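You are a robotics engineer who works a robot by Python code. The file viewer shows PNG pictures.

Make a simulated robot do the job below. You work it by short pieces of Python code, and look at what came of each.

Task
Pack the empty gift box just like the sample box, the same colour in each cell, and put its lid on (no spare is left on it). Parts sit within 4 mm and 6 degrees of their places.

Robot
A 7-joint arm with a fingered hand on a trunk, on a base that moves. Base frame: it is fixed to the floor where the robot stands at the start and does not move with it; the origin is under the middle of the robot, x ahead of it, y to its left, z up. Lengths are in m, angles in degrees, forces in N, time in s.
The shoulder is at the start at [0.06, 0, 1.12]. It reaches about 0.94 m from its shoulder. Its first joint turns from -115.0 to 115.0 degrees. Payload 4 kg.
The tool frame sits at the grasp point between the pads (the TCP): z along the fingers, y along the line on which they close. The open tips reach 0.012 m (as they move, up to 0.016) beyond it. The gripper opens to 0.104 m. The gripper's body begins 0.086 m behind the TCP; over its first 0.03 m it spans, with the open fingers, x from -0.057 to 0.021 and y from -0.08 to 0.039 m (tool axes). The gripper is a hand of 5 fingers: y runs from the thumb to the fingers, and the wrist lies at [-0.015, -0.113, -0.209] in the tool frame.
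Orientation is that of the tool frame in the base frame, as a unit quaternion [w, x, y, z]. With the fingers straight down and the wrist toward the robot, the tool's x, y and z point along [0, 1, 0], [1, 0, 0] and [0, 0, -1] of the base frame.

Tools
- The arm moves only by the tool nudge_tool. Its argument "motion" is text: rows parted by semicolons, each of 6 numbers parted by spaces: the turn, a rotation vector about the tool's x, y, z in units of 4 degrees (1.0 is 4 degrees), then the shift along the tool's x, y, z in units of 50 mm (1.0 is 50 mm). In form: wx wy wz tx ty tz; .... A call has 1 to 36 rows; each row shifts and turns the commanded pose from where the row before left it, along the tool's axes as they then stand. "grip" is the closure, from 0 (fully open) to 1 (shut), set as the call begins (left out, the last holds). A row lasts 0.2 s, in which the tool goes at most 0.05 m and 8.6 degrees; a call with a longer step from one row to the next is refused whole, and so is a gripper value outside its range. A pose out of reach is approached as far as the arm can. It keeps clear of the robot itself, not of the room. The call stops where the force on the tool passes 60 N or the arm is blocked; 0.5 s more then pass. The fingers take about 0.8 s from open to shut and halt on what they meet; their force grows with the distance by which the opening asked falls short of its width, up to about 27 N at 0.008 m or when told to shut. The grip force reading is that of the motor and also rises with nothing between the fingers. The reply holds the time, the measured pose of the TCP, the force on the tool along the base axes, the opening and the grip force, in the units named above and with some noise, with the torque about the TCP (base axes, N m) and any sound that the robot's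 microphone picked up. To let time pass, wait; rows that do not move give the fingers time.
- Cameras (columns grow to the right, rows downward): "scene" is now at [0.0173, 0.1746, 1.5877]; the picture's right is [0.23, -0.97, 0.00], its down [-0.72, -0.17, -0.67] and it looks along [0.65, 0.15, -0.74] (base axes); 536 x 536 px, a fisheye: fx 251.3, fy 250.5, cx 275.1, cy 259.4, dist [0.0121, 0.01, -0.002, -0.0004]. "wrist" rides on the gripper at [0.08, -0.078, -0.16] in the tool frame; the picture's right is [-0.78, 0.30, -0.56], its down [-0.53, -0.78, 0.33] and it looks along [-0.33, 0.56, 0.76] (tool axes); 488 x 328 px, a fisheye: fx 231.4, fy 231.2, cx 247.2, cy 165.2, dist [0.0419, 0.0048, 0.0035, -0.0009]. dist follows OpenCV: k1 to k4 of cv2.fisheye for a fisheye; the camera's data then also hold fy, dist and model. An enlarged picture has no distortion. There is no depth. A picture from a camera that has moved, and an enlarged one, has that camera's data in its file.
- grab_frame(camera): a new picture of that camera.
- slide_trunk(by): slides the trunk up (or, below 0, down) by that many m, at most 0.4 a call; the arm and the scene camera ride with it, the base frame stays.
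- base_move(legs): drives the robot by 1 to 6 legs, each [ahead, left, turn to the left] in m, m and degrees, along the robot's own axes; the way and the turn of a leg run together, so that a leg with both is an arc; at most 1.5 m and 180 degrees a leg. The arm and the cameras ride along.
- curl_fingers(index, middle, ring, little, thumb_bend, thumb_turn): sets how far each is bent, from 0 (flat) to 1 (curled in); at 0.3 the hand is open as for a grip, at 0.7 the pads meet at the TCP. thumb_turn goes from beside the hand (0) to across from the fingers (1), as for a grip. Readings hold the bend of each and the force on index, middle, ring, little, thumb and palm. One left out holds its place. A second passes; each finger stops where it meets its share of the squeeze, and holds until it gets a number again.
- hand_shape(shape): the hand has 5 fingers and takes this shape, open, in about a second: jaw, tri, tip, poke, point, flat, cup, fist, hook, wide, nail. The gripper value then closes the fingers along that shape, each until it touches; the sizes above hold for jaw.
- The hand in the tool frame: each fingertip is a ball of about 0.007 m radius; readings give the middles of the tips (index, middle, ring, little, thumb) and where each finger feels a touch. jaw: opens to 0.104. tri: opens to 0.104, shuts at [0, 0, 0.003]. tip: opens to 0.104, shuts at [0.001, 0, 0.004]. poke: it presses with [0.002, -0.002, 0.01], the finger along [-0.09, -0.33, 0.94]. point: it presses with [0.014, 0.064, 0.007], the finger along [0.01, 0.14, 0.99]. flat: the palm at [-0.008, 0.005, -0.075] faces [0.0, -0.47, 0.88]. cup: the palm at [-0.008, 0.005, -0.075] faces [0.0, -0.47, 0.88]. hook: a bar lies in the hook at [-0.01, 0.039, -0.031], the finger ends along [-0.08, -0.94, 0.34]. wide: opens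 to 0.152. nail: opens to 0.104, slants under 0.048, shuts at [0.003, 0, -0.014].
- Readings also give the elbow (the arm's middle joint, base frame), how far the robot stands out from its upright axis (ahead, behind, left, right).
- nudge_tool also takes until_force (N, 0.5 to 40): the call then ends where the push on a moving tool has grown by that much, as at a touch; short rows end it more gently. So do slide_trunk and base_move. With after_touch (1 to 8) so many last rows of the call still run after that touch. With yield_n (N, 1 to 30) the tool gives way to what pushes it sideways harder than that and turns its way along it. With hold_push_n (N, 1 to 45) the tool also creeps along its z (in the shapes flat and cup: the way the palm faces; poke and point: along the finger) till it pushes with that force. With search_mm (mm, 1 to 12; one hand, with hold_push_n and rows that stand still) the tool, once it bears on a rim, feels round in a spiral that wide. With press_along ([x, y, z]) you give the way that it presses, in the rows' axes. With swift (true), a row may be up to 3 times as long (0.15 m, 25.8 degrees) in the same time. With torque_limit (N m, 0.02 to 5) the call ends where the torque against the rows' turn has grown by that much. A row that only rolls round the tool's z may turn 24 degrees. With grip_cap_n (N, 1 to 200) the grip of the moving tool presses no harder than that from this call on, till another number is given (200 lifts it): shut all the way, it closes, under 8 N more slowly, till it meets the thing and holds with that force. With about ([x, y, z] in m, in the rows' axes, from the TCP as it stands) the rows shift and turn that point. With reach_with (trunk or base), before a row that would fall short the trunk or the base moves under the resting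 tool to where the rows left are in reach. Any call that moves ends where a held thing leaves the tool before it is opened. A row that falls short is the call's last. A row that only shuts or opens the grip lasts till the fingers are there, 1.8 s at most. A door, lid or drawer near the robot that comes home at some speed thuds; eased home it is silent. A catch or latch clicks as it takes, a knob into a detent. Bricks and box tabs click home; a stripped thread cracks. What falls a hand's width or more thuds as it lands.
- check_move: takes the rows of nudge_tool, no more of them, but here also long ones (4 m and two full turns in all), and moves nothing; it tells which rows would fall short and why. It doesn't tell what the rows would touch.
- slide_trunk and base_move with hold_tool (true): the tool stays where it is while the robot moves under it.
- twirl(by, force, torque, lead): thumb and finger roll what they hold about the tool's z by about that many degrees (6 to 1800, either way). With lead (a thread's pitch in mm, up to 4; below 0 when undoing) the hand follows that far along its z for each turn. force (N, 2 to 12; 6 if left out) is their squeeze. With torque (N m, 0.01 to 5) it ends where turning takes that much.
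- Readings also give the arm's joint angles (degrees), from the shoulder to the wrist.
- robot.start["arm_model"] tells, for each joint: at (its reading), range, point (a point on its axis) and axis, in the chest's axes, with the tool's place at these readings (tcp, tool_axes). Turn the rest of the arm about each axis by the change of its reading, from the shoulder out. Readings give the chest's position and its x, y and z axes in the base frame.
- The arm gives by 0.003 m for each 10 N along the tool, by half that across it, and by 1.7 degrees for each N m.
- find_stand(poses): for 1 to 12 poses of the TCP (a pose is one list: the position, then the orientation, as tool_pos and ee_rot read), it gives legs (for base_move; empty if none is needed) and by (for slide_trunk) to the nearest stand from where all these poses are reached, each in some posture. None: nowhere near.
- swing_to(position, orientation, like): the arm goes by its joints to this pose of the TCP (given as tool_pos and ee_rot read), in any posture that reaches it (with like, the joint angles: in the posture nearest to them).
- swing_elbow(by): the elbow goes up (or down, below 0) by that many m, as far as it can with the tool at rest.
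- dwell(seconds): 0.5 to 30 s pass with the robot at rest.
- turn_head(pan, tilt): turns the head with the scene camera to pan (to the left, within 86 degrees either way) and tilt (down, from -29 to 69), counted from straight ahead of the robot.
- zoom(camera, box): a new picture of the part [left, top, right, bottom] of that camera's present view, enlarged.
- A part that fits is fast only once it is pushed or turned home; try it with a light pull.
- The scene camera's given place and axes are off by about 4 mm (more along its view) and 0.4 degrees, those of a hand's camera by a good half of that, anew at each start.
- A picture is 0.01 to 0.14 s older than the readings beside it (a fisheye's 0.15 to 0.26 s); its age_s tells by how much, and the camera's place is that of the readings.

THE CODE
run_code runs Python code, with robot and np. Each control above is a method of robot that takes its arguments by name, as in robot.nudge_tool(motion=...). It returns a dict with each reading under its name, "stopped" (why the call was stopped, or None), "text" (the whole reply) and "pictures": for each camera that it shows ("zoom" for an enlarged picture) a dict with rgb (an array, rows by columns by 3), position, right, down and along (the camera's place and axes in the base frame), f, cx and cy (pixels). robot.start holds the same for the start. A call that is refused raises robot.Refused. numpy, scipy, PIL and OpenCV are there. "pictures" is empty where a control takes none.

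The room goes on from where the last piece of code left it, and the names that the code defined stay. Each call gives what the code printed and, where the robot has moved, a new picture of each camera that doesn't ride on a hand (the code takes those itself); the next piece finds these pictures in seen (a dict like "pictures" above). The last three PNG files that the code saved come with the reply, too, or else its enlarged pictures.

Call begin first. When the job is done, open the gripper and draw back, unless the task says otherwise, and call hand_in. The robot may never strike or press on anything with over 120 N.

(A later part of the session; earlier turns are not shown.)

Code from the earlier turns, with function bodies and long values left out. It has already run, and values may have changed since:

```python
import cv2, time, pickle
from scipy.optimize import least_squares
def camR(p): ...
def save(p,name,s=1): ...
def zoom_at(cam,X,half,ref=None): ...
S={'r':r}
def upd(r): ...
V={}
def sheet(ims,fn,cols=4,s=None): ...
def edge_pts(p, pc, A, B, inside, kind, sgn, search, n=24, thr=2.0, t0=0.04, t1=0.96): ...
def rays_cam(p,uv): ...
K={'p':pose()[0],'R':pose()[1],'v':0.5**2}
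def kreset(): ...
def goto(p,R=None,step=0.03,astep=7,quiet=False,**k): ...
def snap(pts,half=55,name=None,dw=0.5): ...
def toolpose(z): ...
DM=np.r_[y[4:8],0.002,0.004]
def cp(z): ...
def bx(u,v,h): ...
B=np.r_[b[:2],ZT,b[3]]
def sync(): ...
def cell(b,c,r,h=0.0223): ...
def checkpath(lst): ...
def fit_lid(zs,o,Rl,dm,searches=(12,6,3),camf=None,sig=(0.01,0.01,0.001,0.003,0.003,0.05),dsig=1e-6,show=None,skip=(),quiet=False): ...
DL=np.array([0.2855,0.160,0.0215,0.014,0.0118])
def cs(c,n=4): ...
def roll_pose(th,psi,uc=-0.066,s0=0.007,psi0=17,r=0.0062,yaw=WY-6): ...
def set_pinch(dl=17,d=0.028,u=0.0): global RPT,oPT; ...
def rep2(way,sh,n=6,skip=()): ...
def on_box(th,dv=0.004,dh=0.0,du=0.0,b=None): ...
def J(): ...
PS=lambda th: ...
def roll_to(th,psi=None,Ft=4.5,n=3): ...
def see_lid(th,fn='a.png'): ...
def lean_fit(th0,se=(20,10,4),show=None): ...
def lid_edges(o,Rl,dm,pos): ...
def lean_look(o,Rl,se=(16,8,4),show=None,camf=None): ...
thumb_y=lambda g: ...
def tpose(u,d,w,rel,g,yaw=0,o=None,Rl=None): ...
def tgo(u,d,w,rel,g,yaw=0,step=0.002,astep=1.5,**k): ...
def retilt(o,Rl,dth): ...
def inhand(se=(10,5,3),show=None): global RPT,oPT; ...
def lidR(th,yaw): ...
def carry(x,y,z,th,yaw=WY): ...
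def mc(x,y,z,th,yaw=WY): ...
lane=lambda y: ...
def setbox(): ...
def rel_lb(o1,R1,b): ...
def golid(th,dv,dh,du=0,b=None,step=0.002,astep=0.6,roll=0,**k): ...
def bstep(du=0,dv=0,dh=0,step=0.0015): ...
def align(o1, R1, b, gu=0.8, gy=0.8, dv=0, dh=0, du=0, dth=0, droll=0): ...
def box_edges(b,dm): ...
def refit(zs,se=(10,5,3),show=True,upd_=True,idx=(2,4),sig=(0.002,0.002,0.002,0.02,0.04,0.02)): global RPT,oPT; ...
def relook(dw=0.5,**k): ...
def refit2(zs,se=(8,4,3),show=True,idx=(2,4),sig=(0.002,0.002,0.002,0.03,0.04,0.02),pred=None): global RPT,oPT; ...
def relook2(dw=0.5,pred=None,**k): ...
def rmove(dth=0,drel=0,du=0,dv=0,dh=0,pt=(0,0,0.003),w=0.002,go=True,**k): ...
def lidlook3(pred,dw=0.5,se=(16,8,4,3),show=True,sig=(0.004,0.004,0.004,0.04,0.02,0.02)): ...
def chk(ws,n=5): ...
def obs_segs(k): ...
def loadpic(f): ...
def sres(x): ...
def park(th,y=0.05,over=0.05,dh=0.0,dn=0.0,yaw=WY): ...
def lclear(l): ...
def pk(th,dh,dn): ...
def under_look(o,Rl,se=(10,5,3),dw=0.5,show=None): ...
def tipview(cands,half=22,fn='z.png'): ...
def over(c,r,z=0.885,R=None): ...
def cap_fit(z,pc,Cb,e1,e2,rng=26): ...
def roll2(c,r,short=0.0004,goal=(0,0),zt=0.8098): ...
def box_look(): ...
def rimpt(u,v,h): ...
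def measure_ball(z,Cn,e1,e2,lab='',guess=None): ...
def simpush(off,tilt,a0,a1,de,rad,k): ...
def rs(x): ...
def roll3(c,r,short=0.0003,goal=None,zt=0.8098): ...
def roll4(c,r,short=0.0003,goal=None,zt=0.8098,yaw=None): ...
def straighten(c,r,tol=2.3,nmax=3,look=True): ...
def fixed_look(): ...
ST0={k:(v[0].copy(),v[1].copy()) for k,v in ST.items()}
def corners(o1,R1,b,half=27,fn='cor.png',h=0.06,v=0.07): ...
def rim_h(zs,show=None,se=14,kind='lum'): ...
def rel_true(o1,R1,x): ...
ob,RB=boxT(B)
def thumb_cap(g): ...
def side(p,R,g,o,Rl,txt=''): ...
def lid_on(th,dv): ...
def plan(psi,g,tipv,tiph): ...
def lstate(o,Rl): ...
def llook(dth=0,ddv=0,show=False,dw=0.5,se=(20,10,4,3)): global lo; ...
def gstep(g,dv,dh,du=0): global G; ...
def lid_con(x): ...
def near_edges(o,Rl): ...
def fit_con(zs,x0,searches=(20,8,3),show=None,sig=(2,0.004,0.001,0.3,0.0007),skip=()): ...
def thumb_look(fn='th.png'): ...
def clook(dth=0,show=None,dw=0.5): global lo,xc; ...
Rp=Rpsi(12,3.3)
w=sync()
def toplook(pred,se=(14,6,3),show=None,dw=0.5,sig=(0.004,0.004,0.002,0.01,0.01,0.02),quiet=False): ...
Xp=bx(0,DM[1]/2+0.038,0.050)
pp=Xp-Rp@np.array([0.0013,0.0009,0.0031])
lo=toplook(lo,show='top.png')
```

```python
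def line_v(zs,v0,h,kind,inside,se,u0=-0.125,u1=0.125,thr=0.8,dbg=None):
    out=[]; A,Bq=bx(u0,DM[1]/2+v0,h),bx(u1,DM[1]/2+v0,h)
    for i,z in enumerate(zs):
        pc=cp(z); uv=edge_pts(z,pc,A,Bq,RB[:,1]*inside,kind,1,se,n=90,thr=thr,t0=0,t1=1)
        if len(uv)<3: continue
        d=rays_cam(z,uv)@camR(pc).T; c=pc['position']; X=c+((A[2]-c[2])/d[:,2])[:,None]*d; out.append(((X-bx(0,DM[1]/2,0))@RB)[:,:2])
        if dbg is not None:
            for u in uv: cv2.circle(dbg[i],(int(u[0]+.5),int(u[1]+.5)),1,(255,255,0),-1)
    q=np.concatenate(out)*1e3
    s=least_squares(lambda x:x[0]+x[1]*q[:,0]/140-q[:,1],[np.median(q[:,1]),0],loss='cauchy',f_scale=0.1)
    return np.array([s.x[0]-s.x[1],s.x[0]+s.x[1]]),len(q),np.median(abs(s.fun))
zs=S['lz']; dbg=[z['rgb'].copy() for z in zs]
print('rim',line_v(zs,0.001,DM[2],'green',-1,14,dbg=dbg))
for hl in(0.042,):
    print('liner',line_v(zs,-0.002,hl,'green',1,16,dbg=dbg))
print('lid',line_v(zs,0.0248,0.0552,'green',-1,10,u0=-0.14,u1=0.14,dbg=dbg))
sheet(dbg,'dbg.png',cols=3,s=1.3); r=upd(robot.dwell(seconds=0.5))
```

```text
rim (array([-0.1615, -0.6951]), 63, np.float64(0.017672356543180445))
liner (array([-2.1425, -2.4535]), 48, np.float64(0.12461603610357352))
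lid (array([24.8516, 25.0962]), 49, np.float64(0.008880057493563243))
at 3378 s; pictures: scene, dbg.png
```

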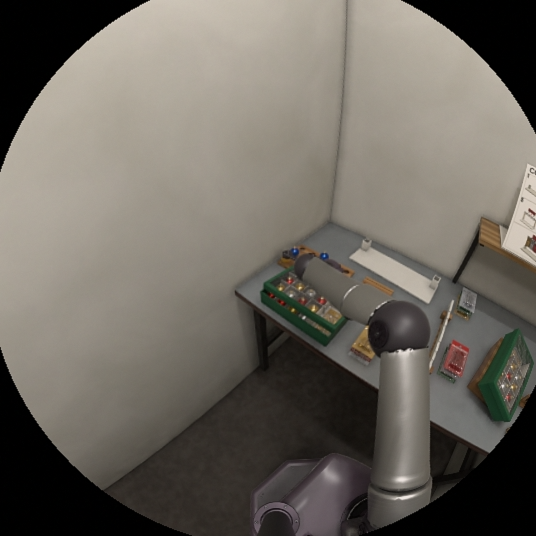

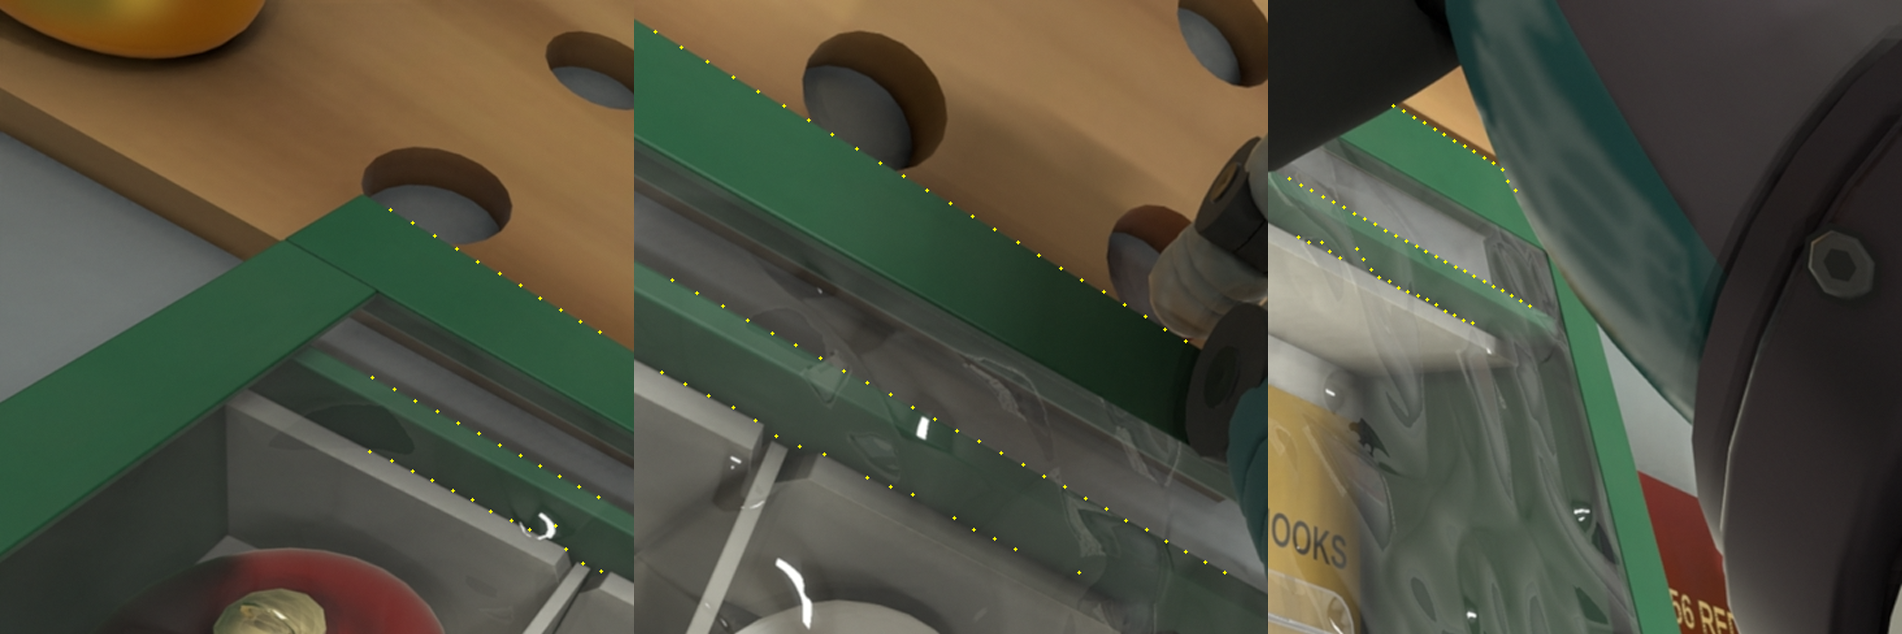

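```python
EV=[25.0]
def edge_look(exp,dw=0.5,show=None):
    h=0.05858-exp*1e-3*0.14
    zs=snap([bx(-0.11,DM[1]/2+0.002,0.052),bx(-0.035,DM[1]/2+0.002,0.052),bx(0.10,DM[1]/2+0.002,0.052)],45,dw=dw); S['lz']=zs
    K['p'],K['R']=[a.copy() for a in toolpose(zs[0])]; K['v']=0.1
    dbg=[z['rgb'].copy() for z in zs]
    li,n1,m1=line_v(zs,-0.0023,0.042,'green',1,10,dbg=dbg); ed,n2,m2=line_v(zs,exp*1e-3,h,'green',-1,30,u0=-0.135,u1=0.11,thr=2,dbg=dbg)
    e=ed-(li+2.1); t=(K['p']+K['R']@np.array(S['r']['fingertips'][0])-bx(0,DM[1]/2,0))@RB*1e3
    print('edge L,R',e.round(2),'liner',li.round(2),(n1,n2),'%.2f %.2f'%(m1,m2),'tip',t.round(1),'ff',S['r']['finger forces'][0],'F',S['r'].get('mean force'))
    if show: sheet(dbg,show,cols=3,s=1.3)
    EV.append(e.mean()); return e
def pushlid(d,step=0.0008):
    r=bstep(0,-d,0.14*d,step=step); s=[l for l in r['text'].split('\n') if 'sound' in l or 'hear' in l]
    if s: print(s)
e=edge_look(25)
pushlid(4); e=edge_look(24.5)
for i in range(2):
    pushlid(3); e=edge_look(e.mean()-3,show='dbg.png')
```

```text
edge L,R [24.95 25.5 ] liner [-2.17 -2.44] (52, 42) 0.08 0.01 tip [-0.8 36.3 51. ] ff 0.0 F [-0.31, 0.27, -0.12]
edge L,R [24.67 25.1 ] liner [-2.6  -2.98] (59, 43) 0.07 0.01 tip [-0.3 33.6 50.2] ff 0.0 F [0.26, -0.07, 0.2]
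edge L,R [23.41 23.44] liner [-1.21 -1.65] (48, 44) 0.07 0.02 tip [-0.7 31.  51.5] ff 0.1 F [-0.23, 0.37, 0.08]
edge L,R [21.26 20.77] liner [-1.1  -1.59] (50, 45) 0.09 0.03 tip [ 0.1 28.3 53.2] ff 0.1 F [0.11, 0.45, -0.25]
at 3384 s; pictures: scene, dbg.png
```

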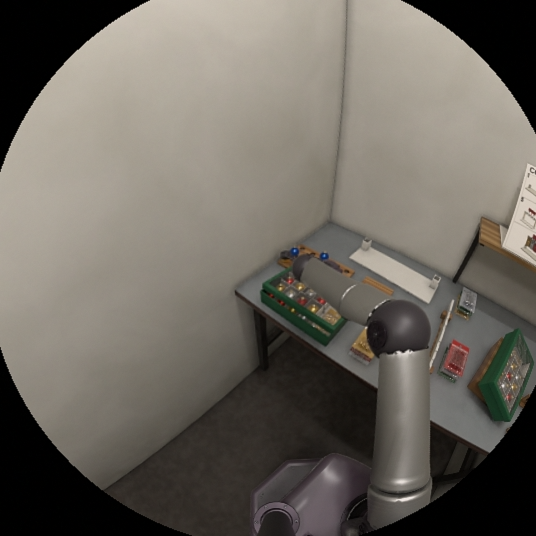

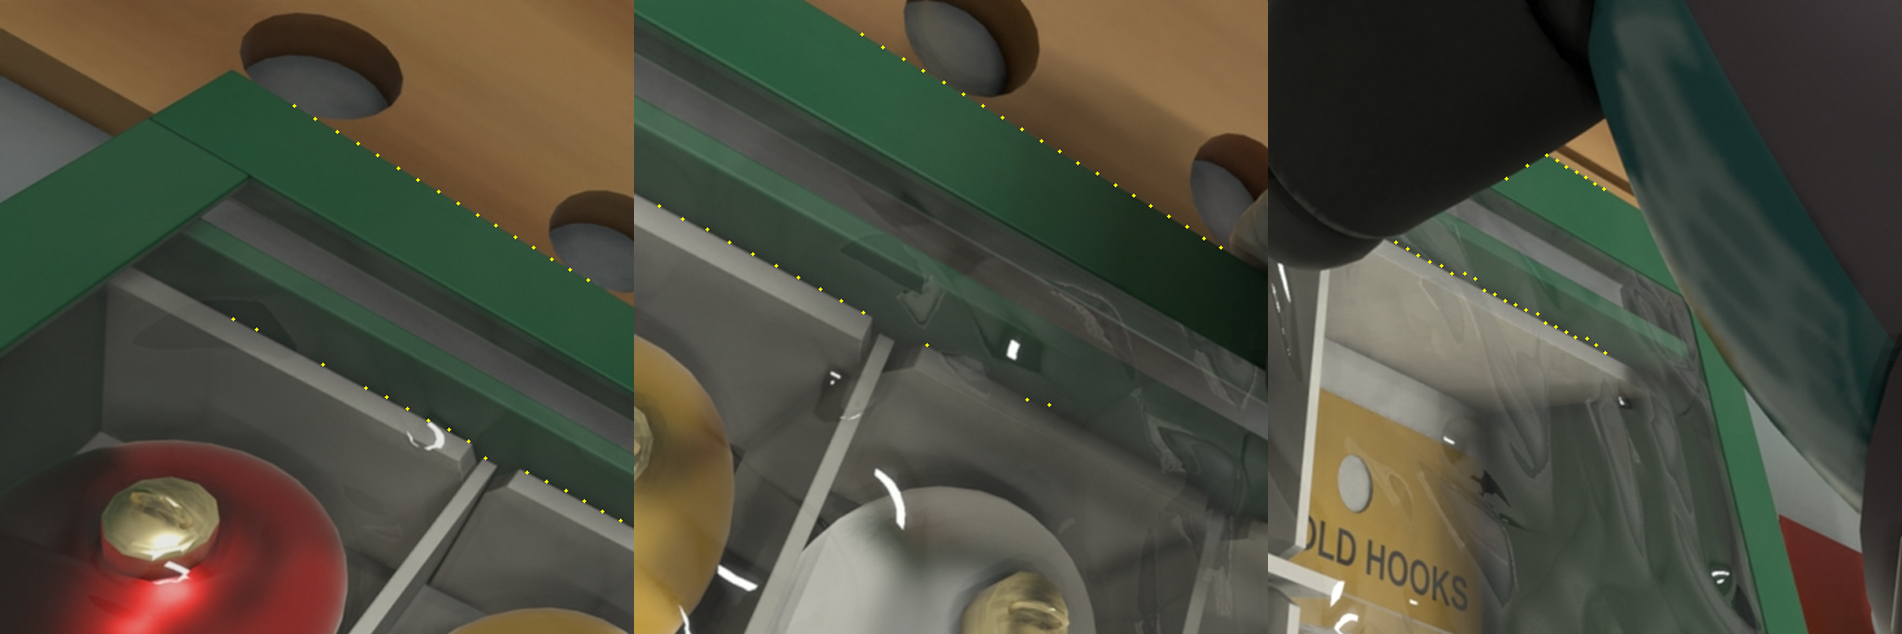

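```python
def pushlid(d,step=0.0008,dh=0,du=0):
    r=bstep(du,-d,dh,step=step); s=[l for l in r['text'].split('\n') if 'sound' in l or 'hear' in l]
    if s: print(s)
for i in range(5):
    d=min(3,e.mean()-9)
    if d<0.5 or S['r']['finger forces'][0]>0.4: break
    pushlid(d); e=edge_look(e.mean()-d,show='dbg.png')
z=[zoom_at('scene',bx(u,0,0.05),33) for u in(-0.075,0.06)]
sheet(z,'sc.png',cols=2,s=1.7)
```

```text
edge L,R [17.56 17.15] liner [-1.76 -1.92] (54, 46) 0.09 0.01 tip [-0.7 23.8 52.4] ff 0.0 F [0.13, -0.27, 0.21]
edge L,R [15.41 15.1 ] liner [-1.73 -2.23] (48, 49) 0.06 0.01 tip [-0.7 22.  52.2] ff 0.1 F [0.07, 0.19, -0.07]
edge L,R [11.73 11.4 ] liner [-1.85 -2.48] (53, 52) 0.08 0.02 tip [-0.9 17.8 52.8] ff 0.0 F [0.04, 0.0, 0.18]
edge L,R [10.25 10.04] liner [-1.57 -2.15] (49, 54) 0.09 0.01 tip [-1.  16.4 53.7] ff 0.1 F [-0.1, 0.33, 0.21]
edge L,R [8.87 8.6 ] liner [-1.76 -2.52] (46, 54) 0.05 0.01 tip [ 0.3 14.7 53. ] ff 0.1 F [0.32, 0.04, -0.04]
at 3391 s; pictures: scene, dbg.png, sc.png
```

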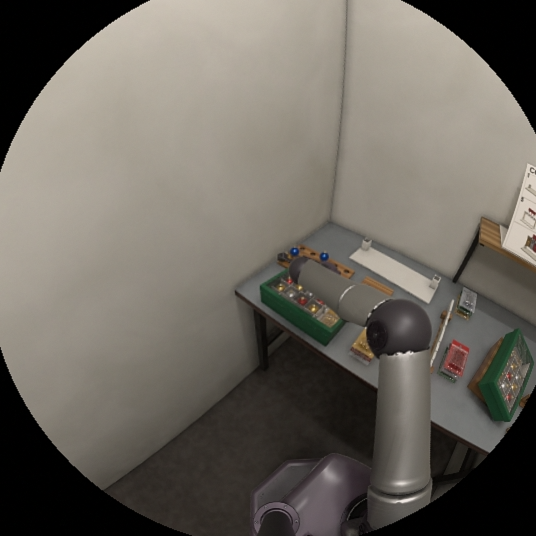

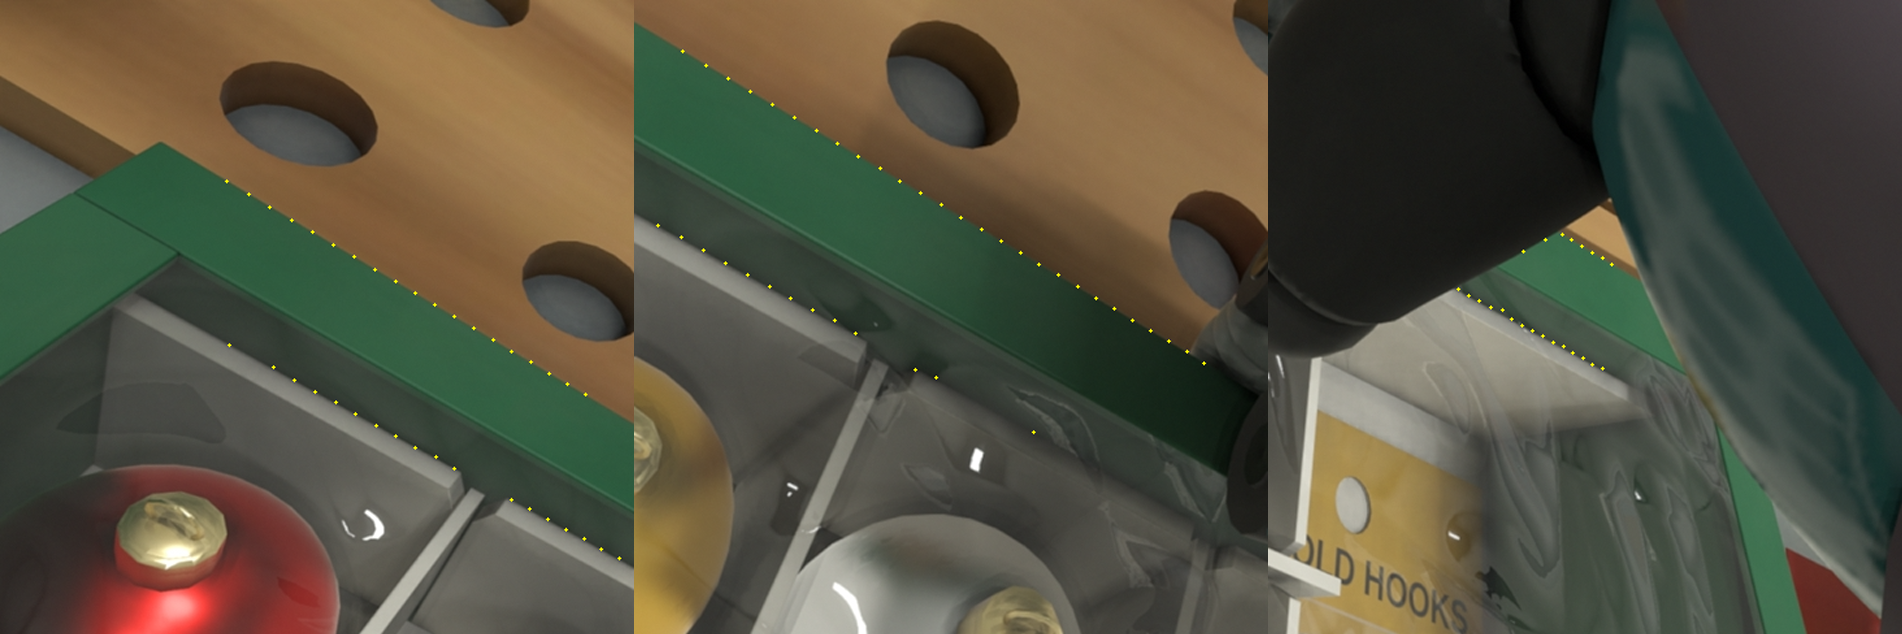

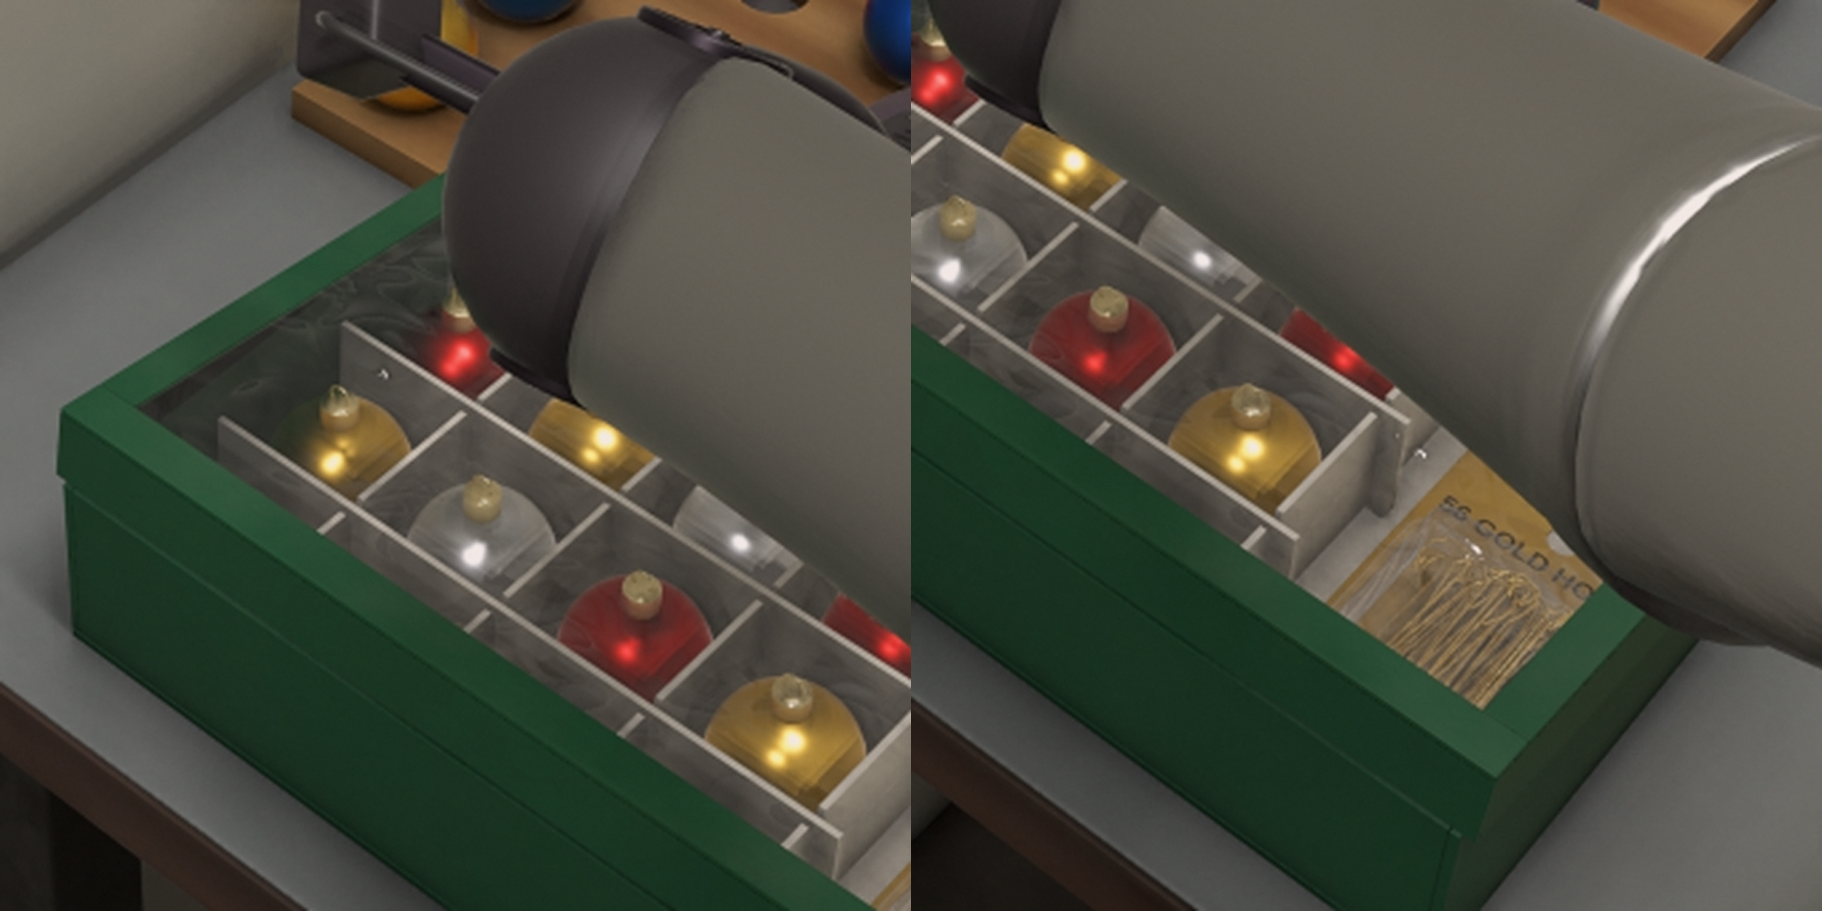

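```python
def tilt_look():
    z=[zoom_at('scene',bx(u,-0.02,0.05),33) for u in(-0.075,0.06)]
    sheet(z,'sc.png',cols=2,s=1.7); return z
pushlid(3.0,step=0.0003); print(S['r'].get('sound'),S['r']['finger forces'])
e=edge_look(5.7,show='dbg.png'); z=tilt_look()
```

```text
None [0.0, 0.0, 0.0, 0.0, 0.0, 0.0]
edge L,R [3.64 1.99] liner [-0.47  0.23] (36, 56) 0.03 0.02 tip [-0.7 12.2 53.3] ff 0.0 F [-0.18, 0.25, -0.49]
at 3394 s; pictures: scene, dbg.png, sc.png
```

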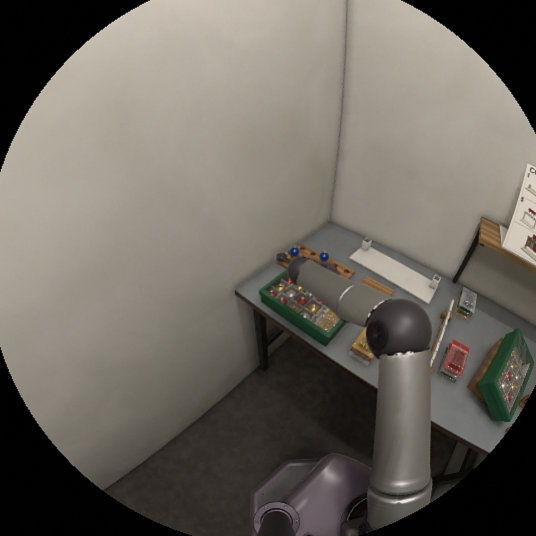

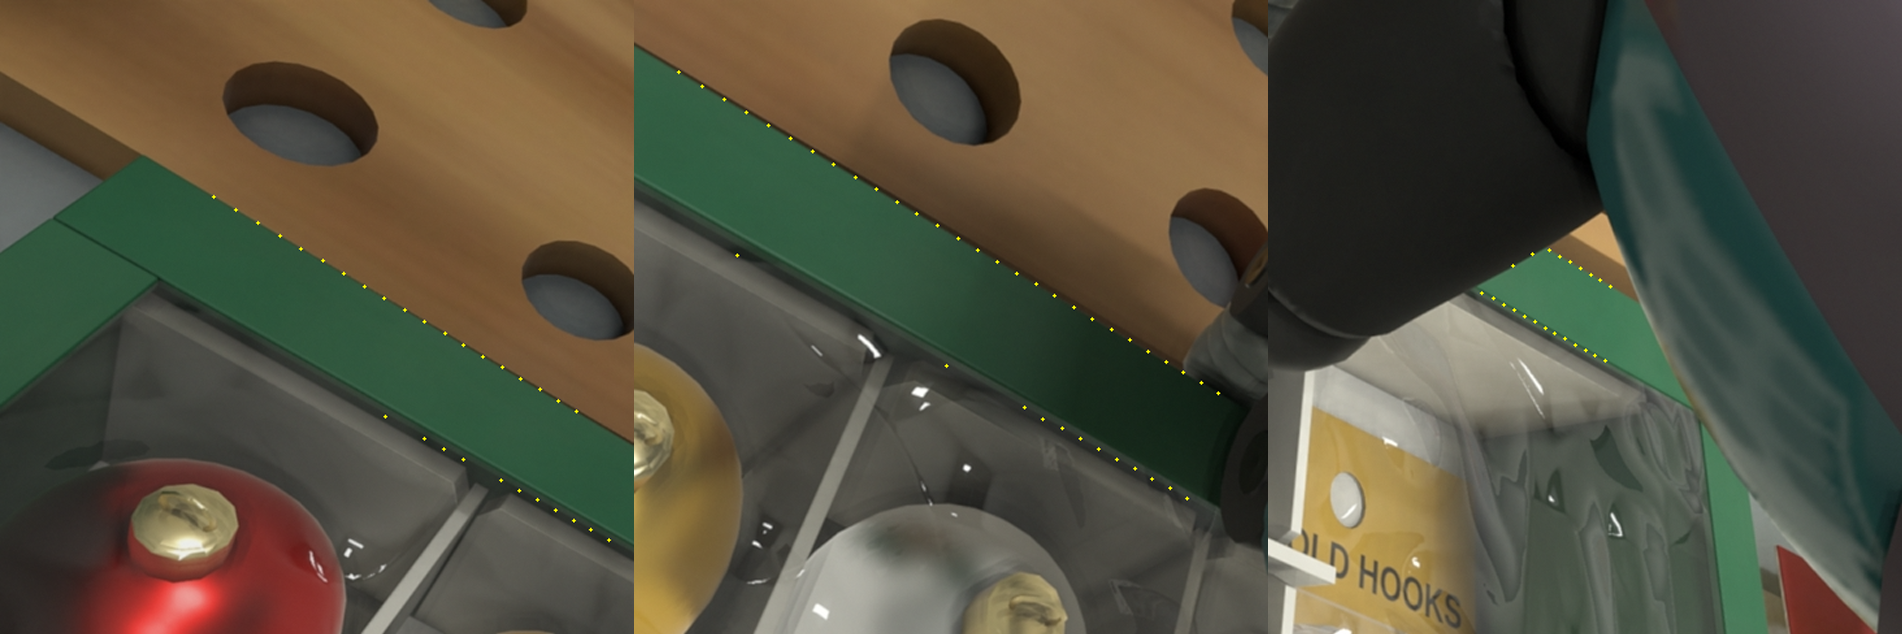

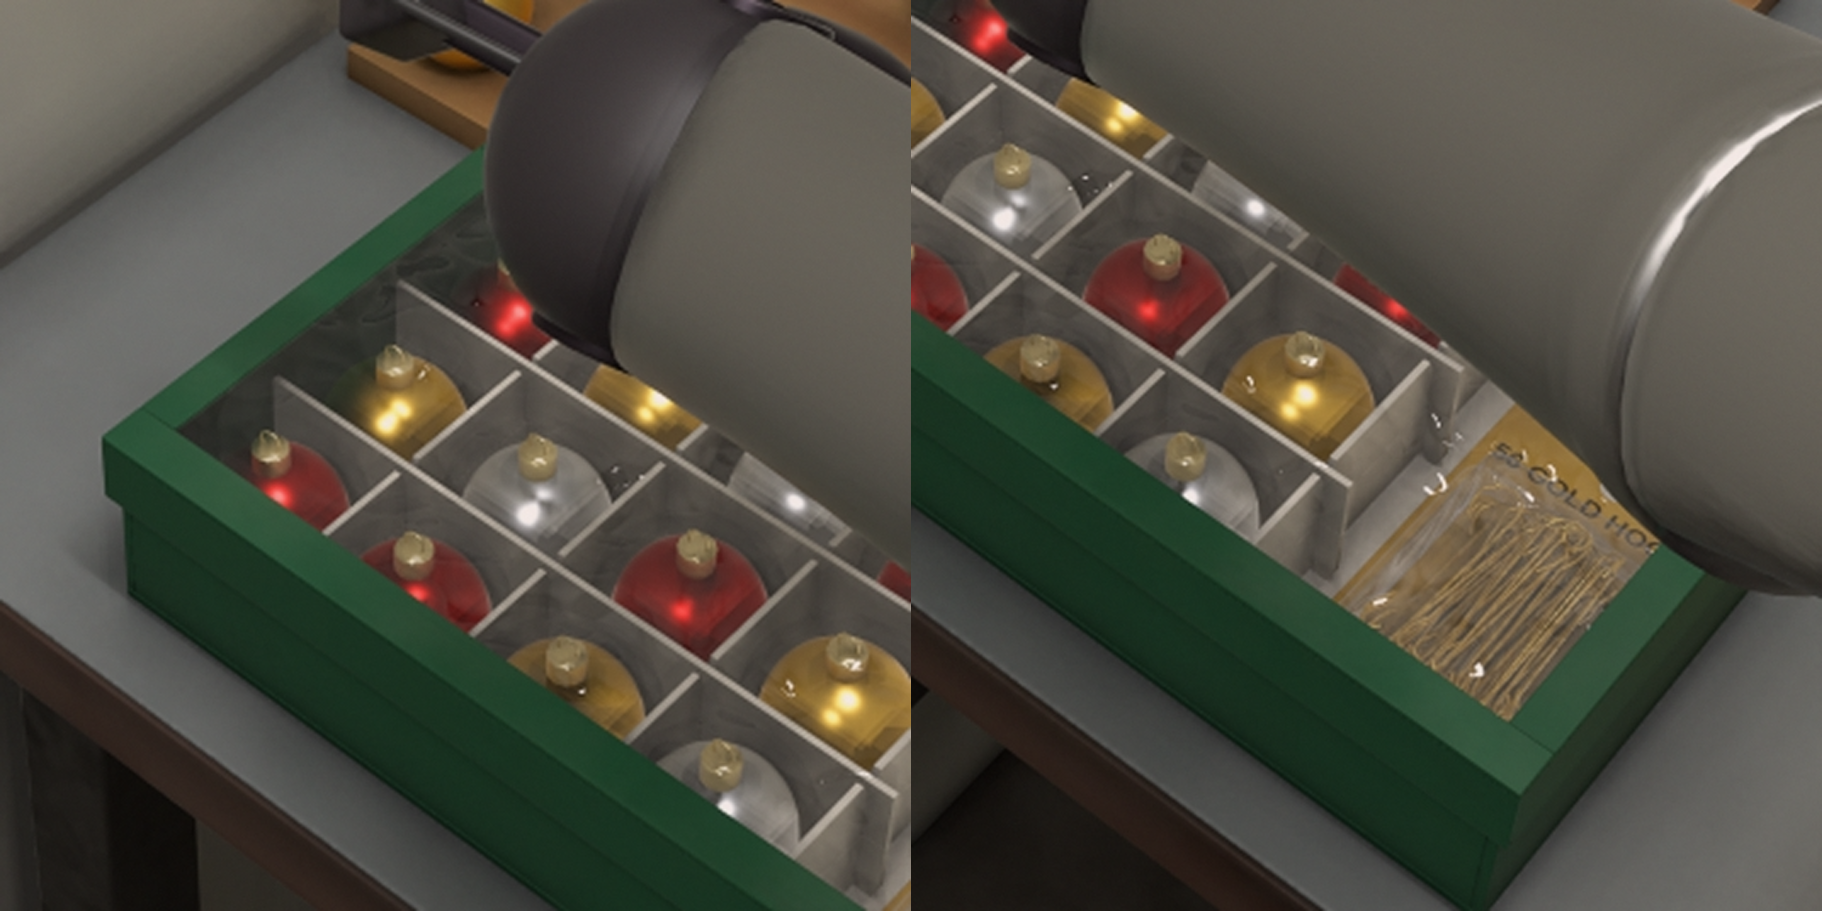

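```python
bstep(0,10,0,step=0.002); bstep(0,0,60,step=0.008); bstep(0,-30,60,step=0.015)
lo=toplook(lid_on(0,0.002),show='top.png',sig=(0.004,0.004,0.004,0.05,0.05,0.03)); rel_lb(*lo,B)
z=[zoom_at('scene',bx(u,0,0.05),33) for u in(-0.075,0.06)]
sheet(z,'sc.png',cols=2,s=1.7)
```

```text
lid d [-0.58  0.72  0.38] rot [-0.04  0.2  -0.12] dm [285.5 160.   21.5  14.   11.8] med 0.17 n 449 ['tl-1', 'tl1', 'ts-1', 'ts1', 'wl-1', 'wl1', 'ws-1', 'ws1']
tilt 0.20 far top edge L [-143.3    3.8   58.6] R [142.2   3.2  58.8] tip [ -0.6  -8.6 171.7] ff 0.0 F [-0.12, 0.57, -0.36]
REL tilt 0.2 roll 0.03 yaw -0.12 | u far -0.58 u near -0.92 | far skirt gap L,R 1.8 1.2, height -19.5 -19.3 | rim under plate 0.1 0.2, dv 1.8 1.2 | near skirt gap 0.4 1.0 height -18.9 -18.8
at 3400 s; pictures: scene, top.png, sc.png
```

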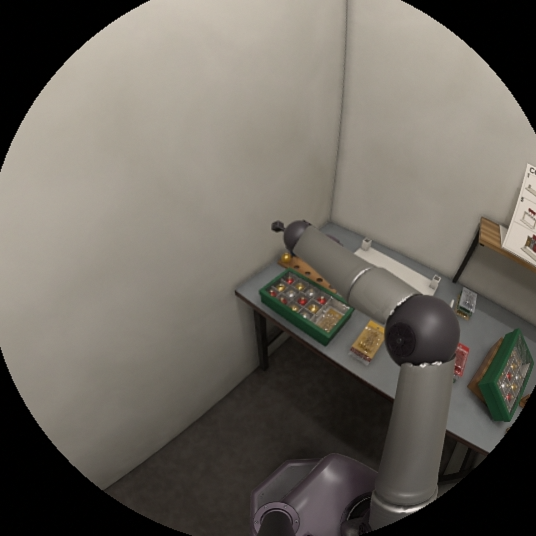

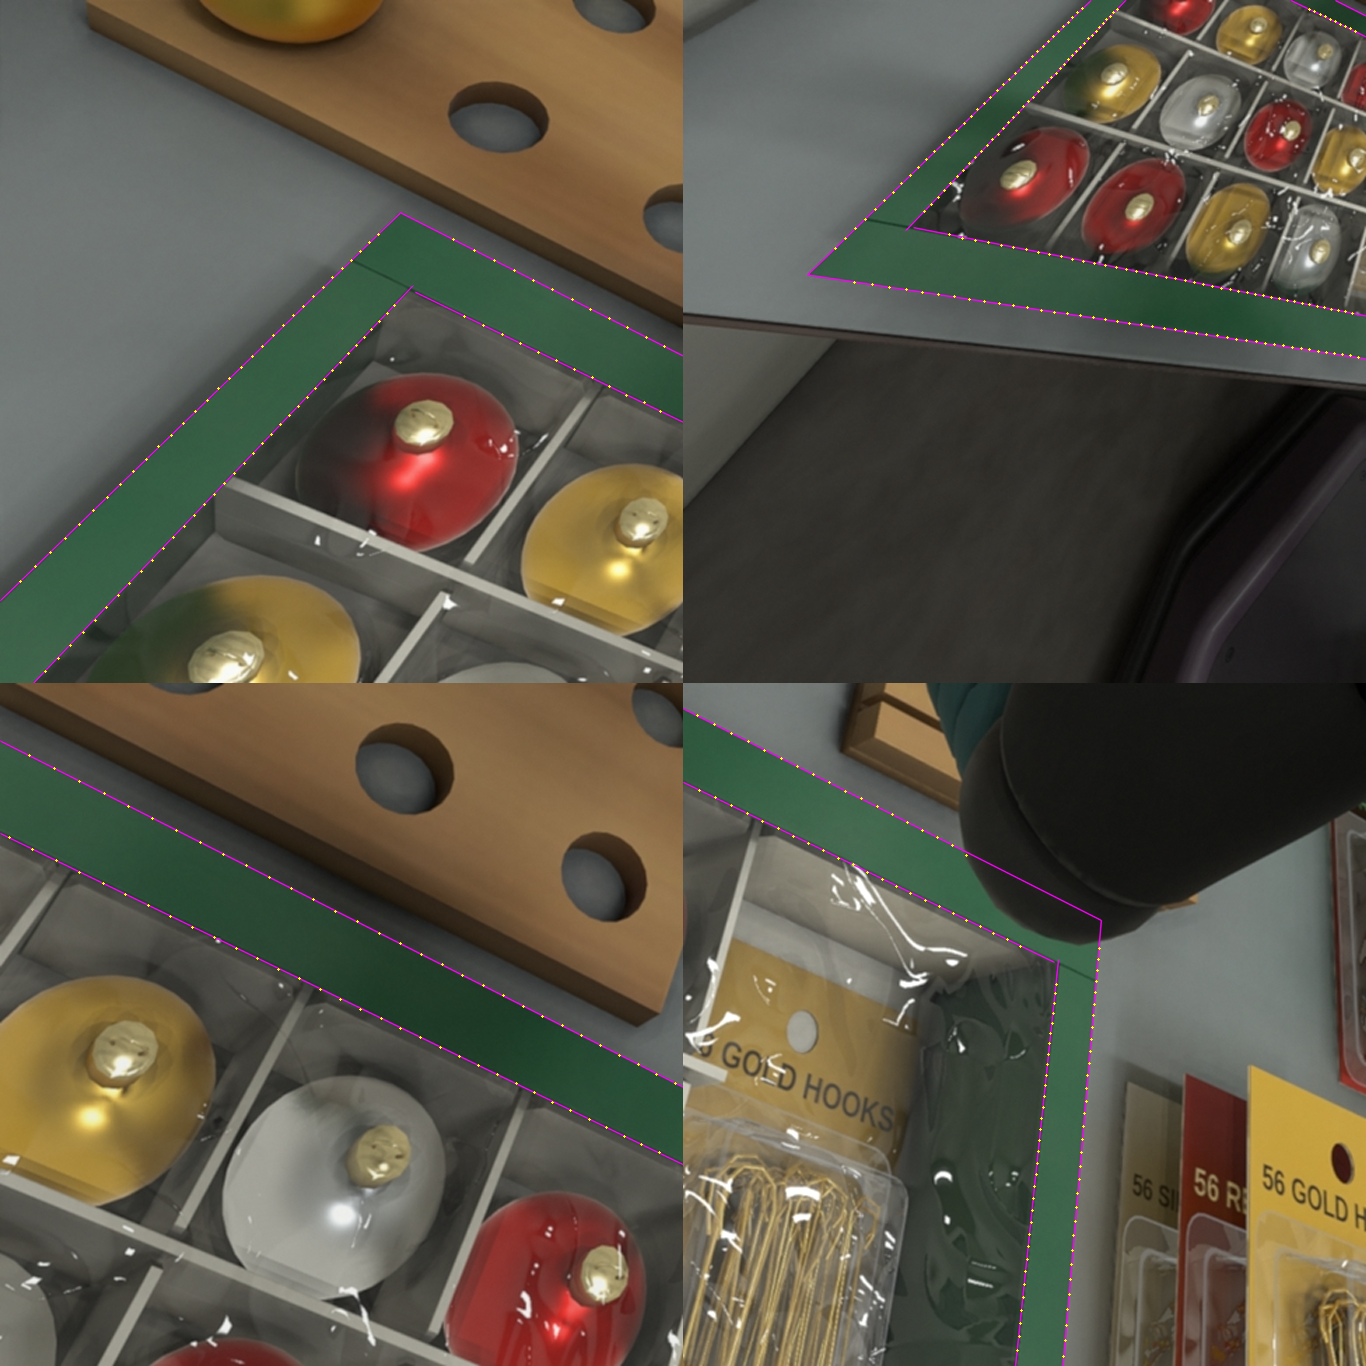

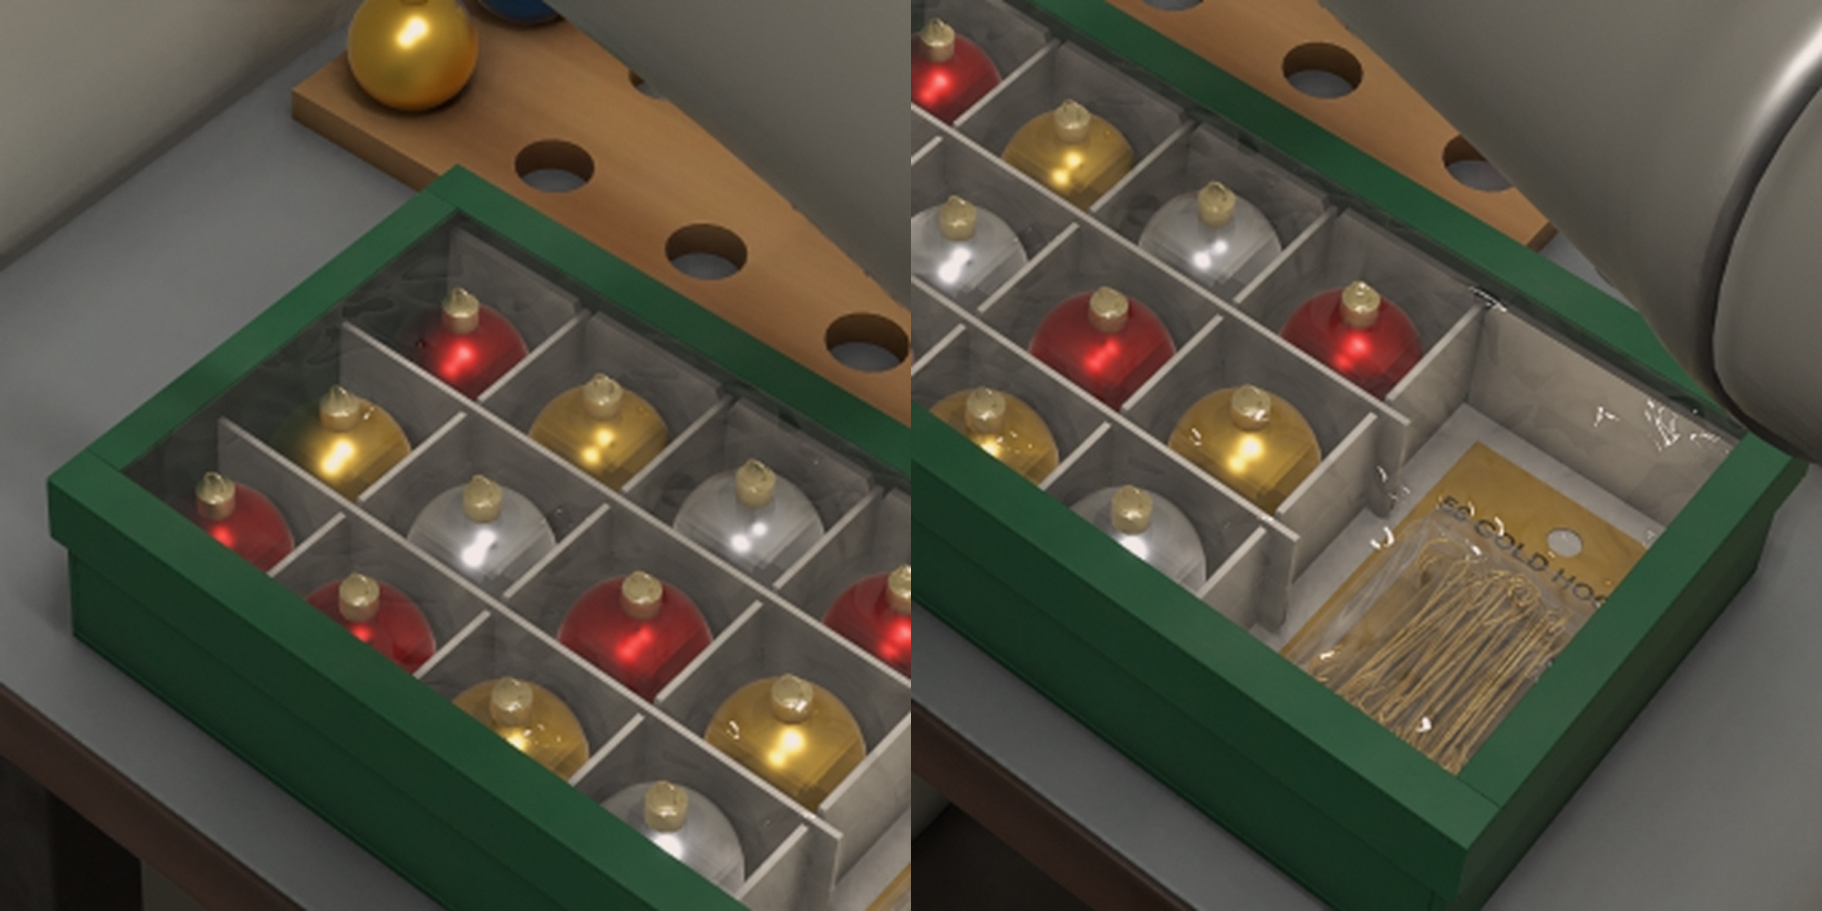

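```python
print({k:(np.round(v[0],1).tolist(),np.round(v[1],1).tolist()) for k,v in ST0.items()})
ims=[]; STF={}
for r_ in (2,1,0):
    for c in range(4):
        Cn=cell(B,c,r_); o=snap([Cn],22,dw=0.5 if not ims else 0)
        try:
            im,o2,t2=measure_ball(o[0],Cn,RB[:,0],RB[:,1],'c%d r%d'%(c,r_)); STF[c,r_]=(o2,t2); ims.append(im)
        except Exception as e: print(c,r_,'fail',e)
sheet(ims,'cells.png',cols=4)
```

```text
{(0, 0): ([-1.9, 2.0], [-1.4, 0.0]), (0, 1): ([0.8, -2.0], [0.1, -0.4]), (0, 2): ([1.0, -0.9], [-1.2, 0.7]), (1, 0): ([-1.6, 1.2], [0.4, 0.1]), (1, 1): ([0.7, -1.1], [-0.9, -0.6]), (1, 2): ([1.1, -0.2], [-1.0, -0.3]), (2, 0): ([-0.9, 1.4], [0.5, -0.2]), (2, 1): ([1.5, 0.6], [0.6, -0.2]), (2, 2): ([0.9, 1.5], [-0.7, 0.3]), (3, 0): ([-2.3, 1.3], [-0.5, 0.5]), (3, 1): ([0.7, -0.9], [-0.4, -0.5]), (3, 2): ([1.6, -2.2], [-0.4, 0.9])}
c0 r2 offset [ 0.5 -1.3] tilt [-0.9  0.7] |1.2| 45 0.29
c1 r2 offset [ 0.6 -0.7] tilt [-1.  -0.3] |1.1| 53 0.52
c2 r2 offset [0.4 0.9] tilt [-0.8  0.5] |1.0| 43 0.24
c3 r2 offset [ 0.9 -2.9] tilt [-0.3  0.9] |0.9| 49 0.34
c0 r1 offset [ 0.2 -2.4] tilt [-0.1 -0. ] |0.1| 49 0.49
c1 r1 offset [ 0.2 -1.5] tilt [-0.9 -0.8] |1.2| 64 0.59
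c2 r1 offset [0.8 0.2] tilt [ 0.9 -0.5] |1.1| 62 0.36
c3 r1 offset [-0.  -1.5] tilt [-0.4 -0.7] |0.8| 52 0.44
c0 r0 offset [-2.5  1.6] tilt [-1.5  0.1] |1.5| 40 0.26
c1 r0 offset [-2.3  0.8] tilt [0.7 0.3] |0.7| 54 0.38
c2 r0 offset [-1.7  0.9] tilt [0.2 0.1] |0.3| 37 0.25
3 0 fail list index out of range
at 3400 s; pictures: scene, cells.png
```

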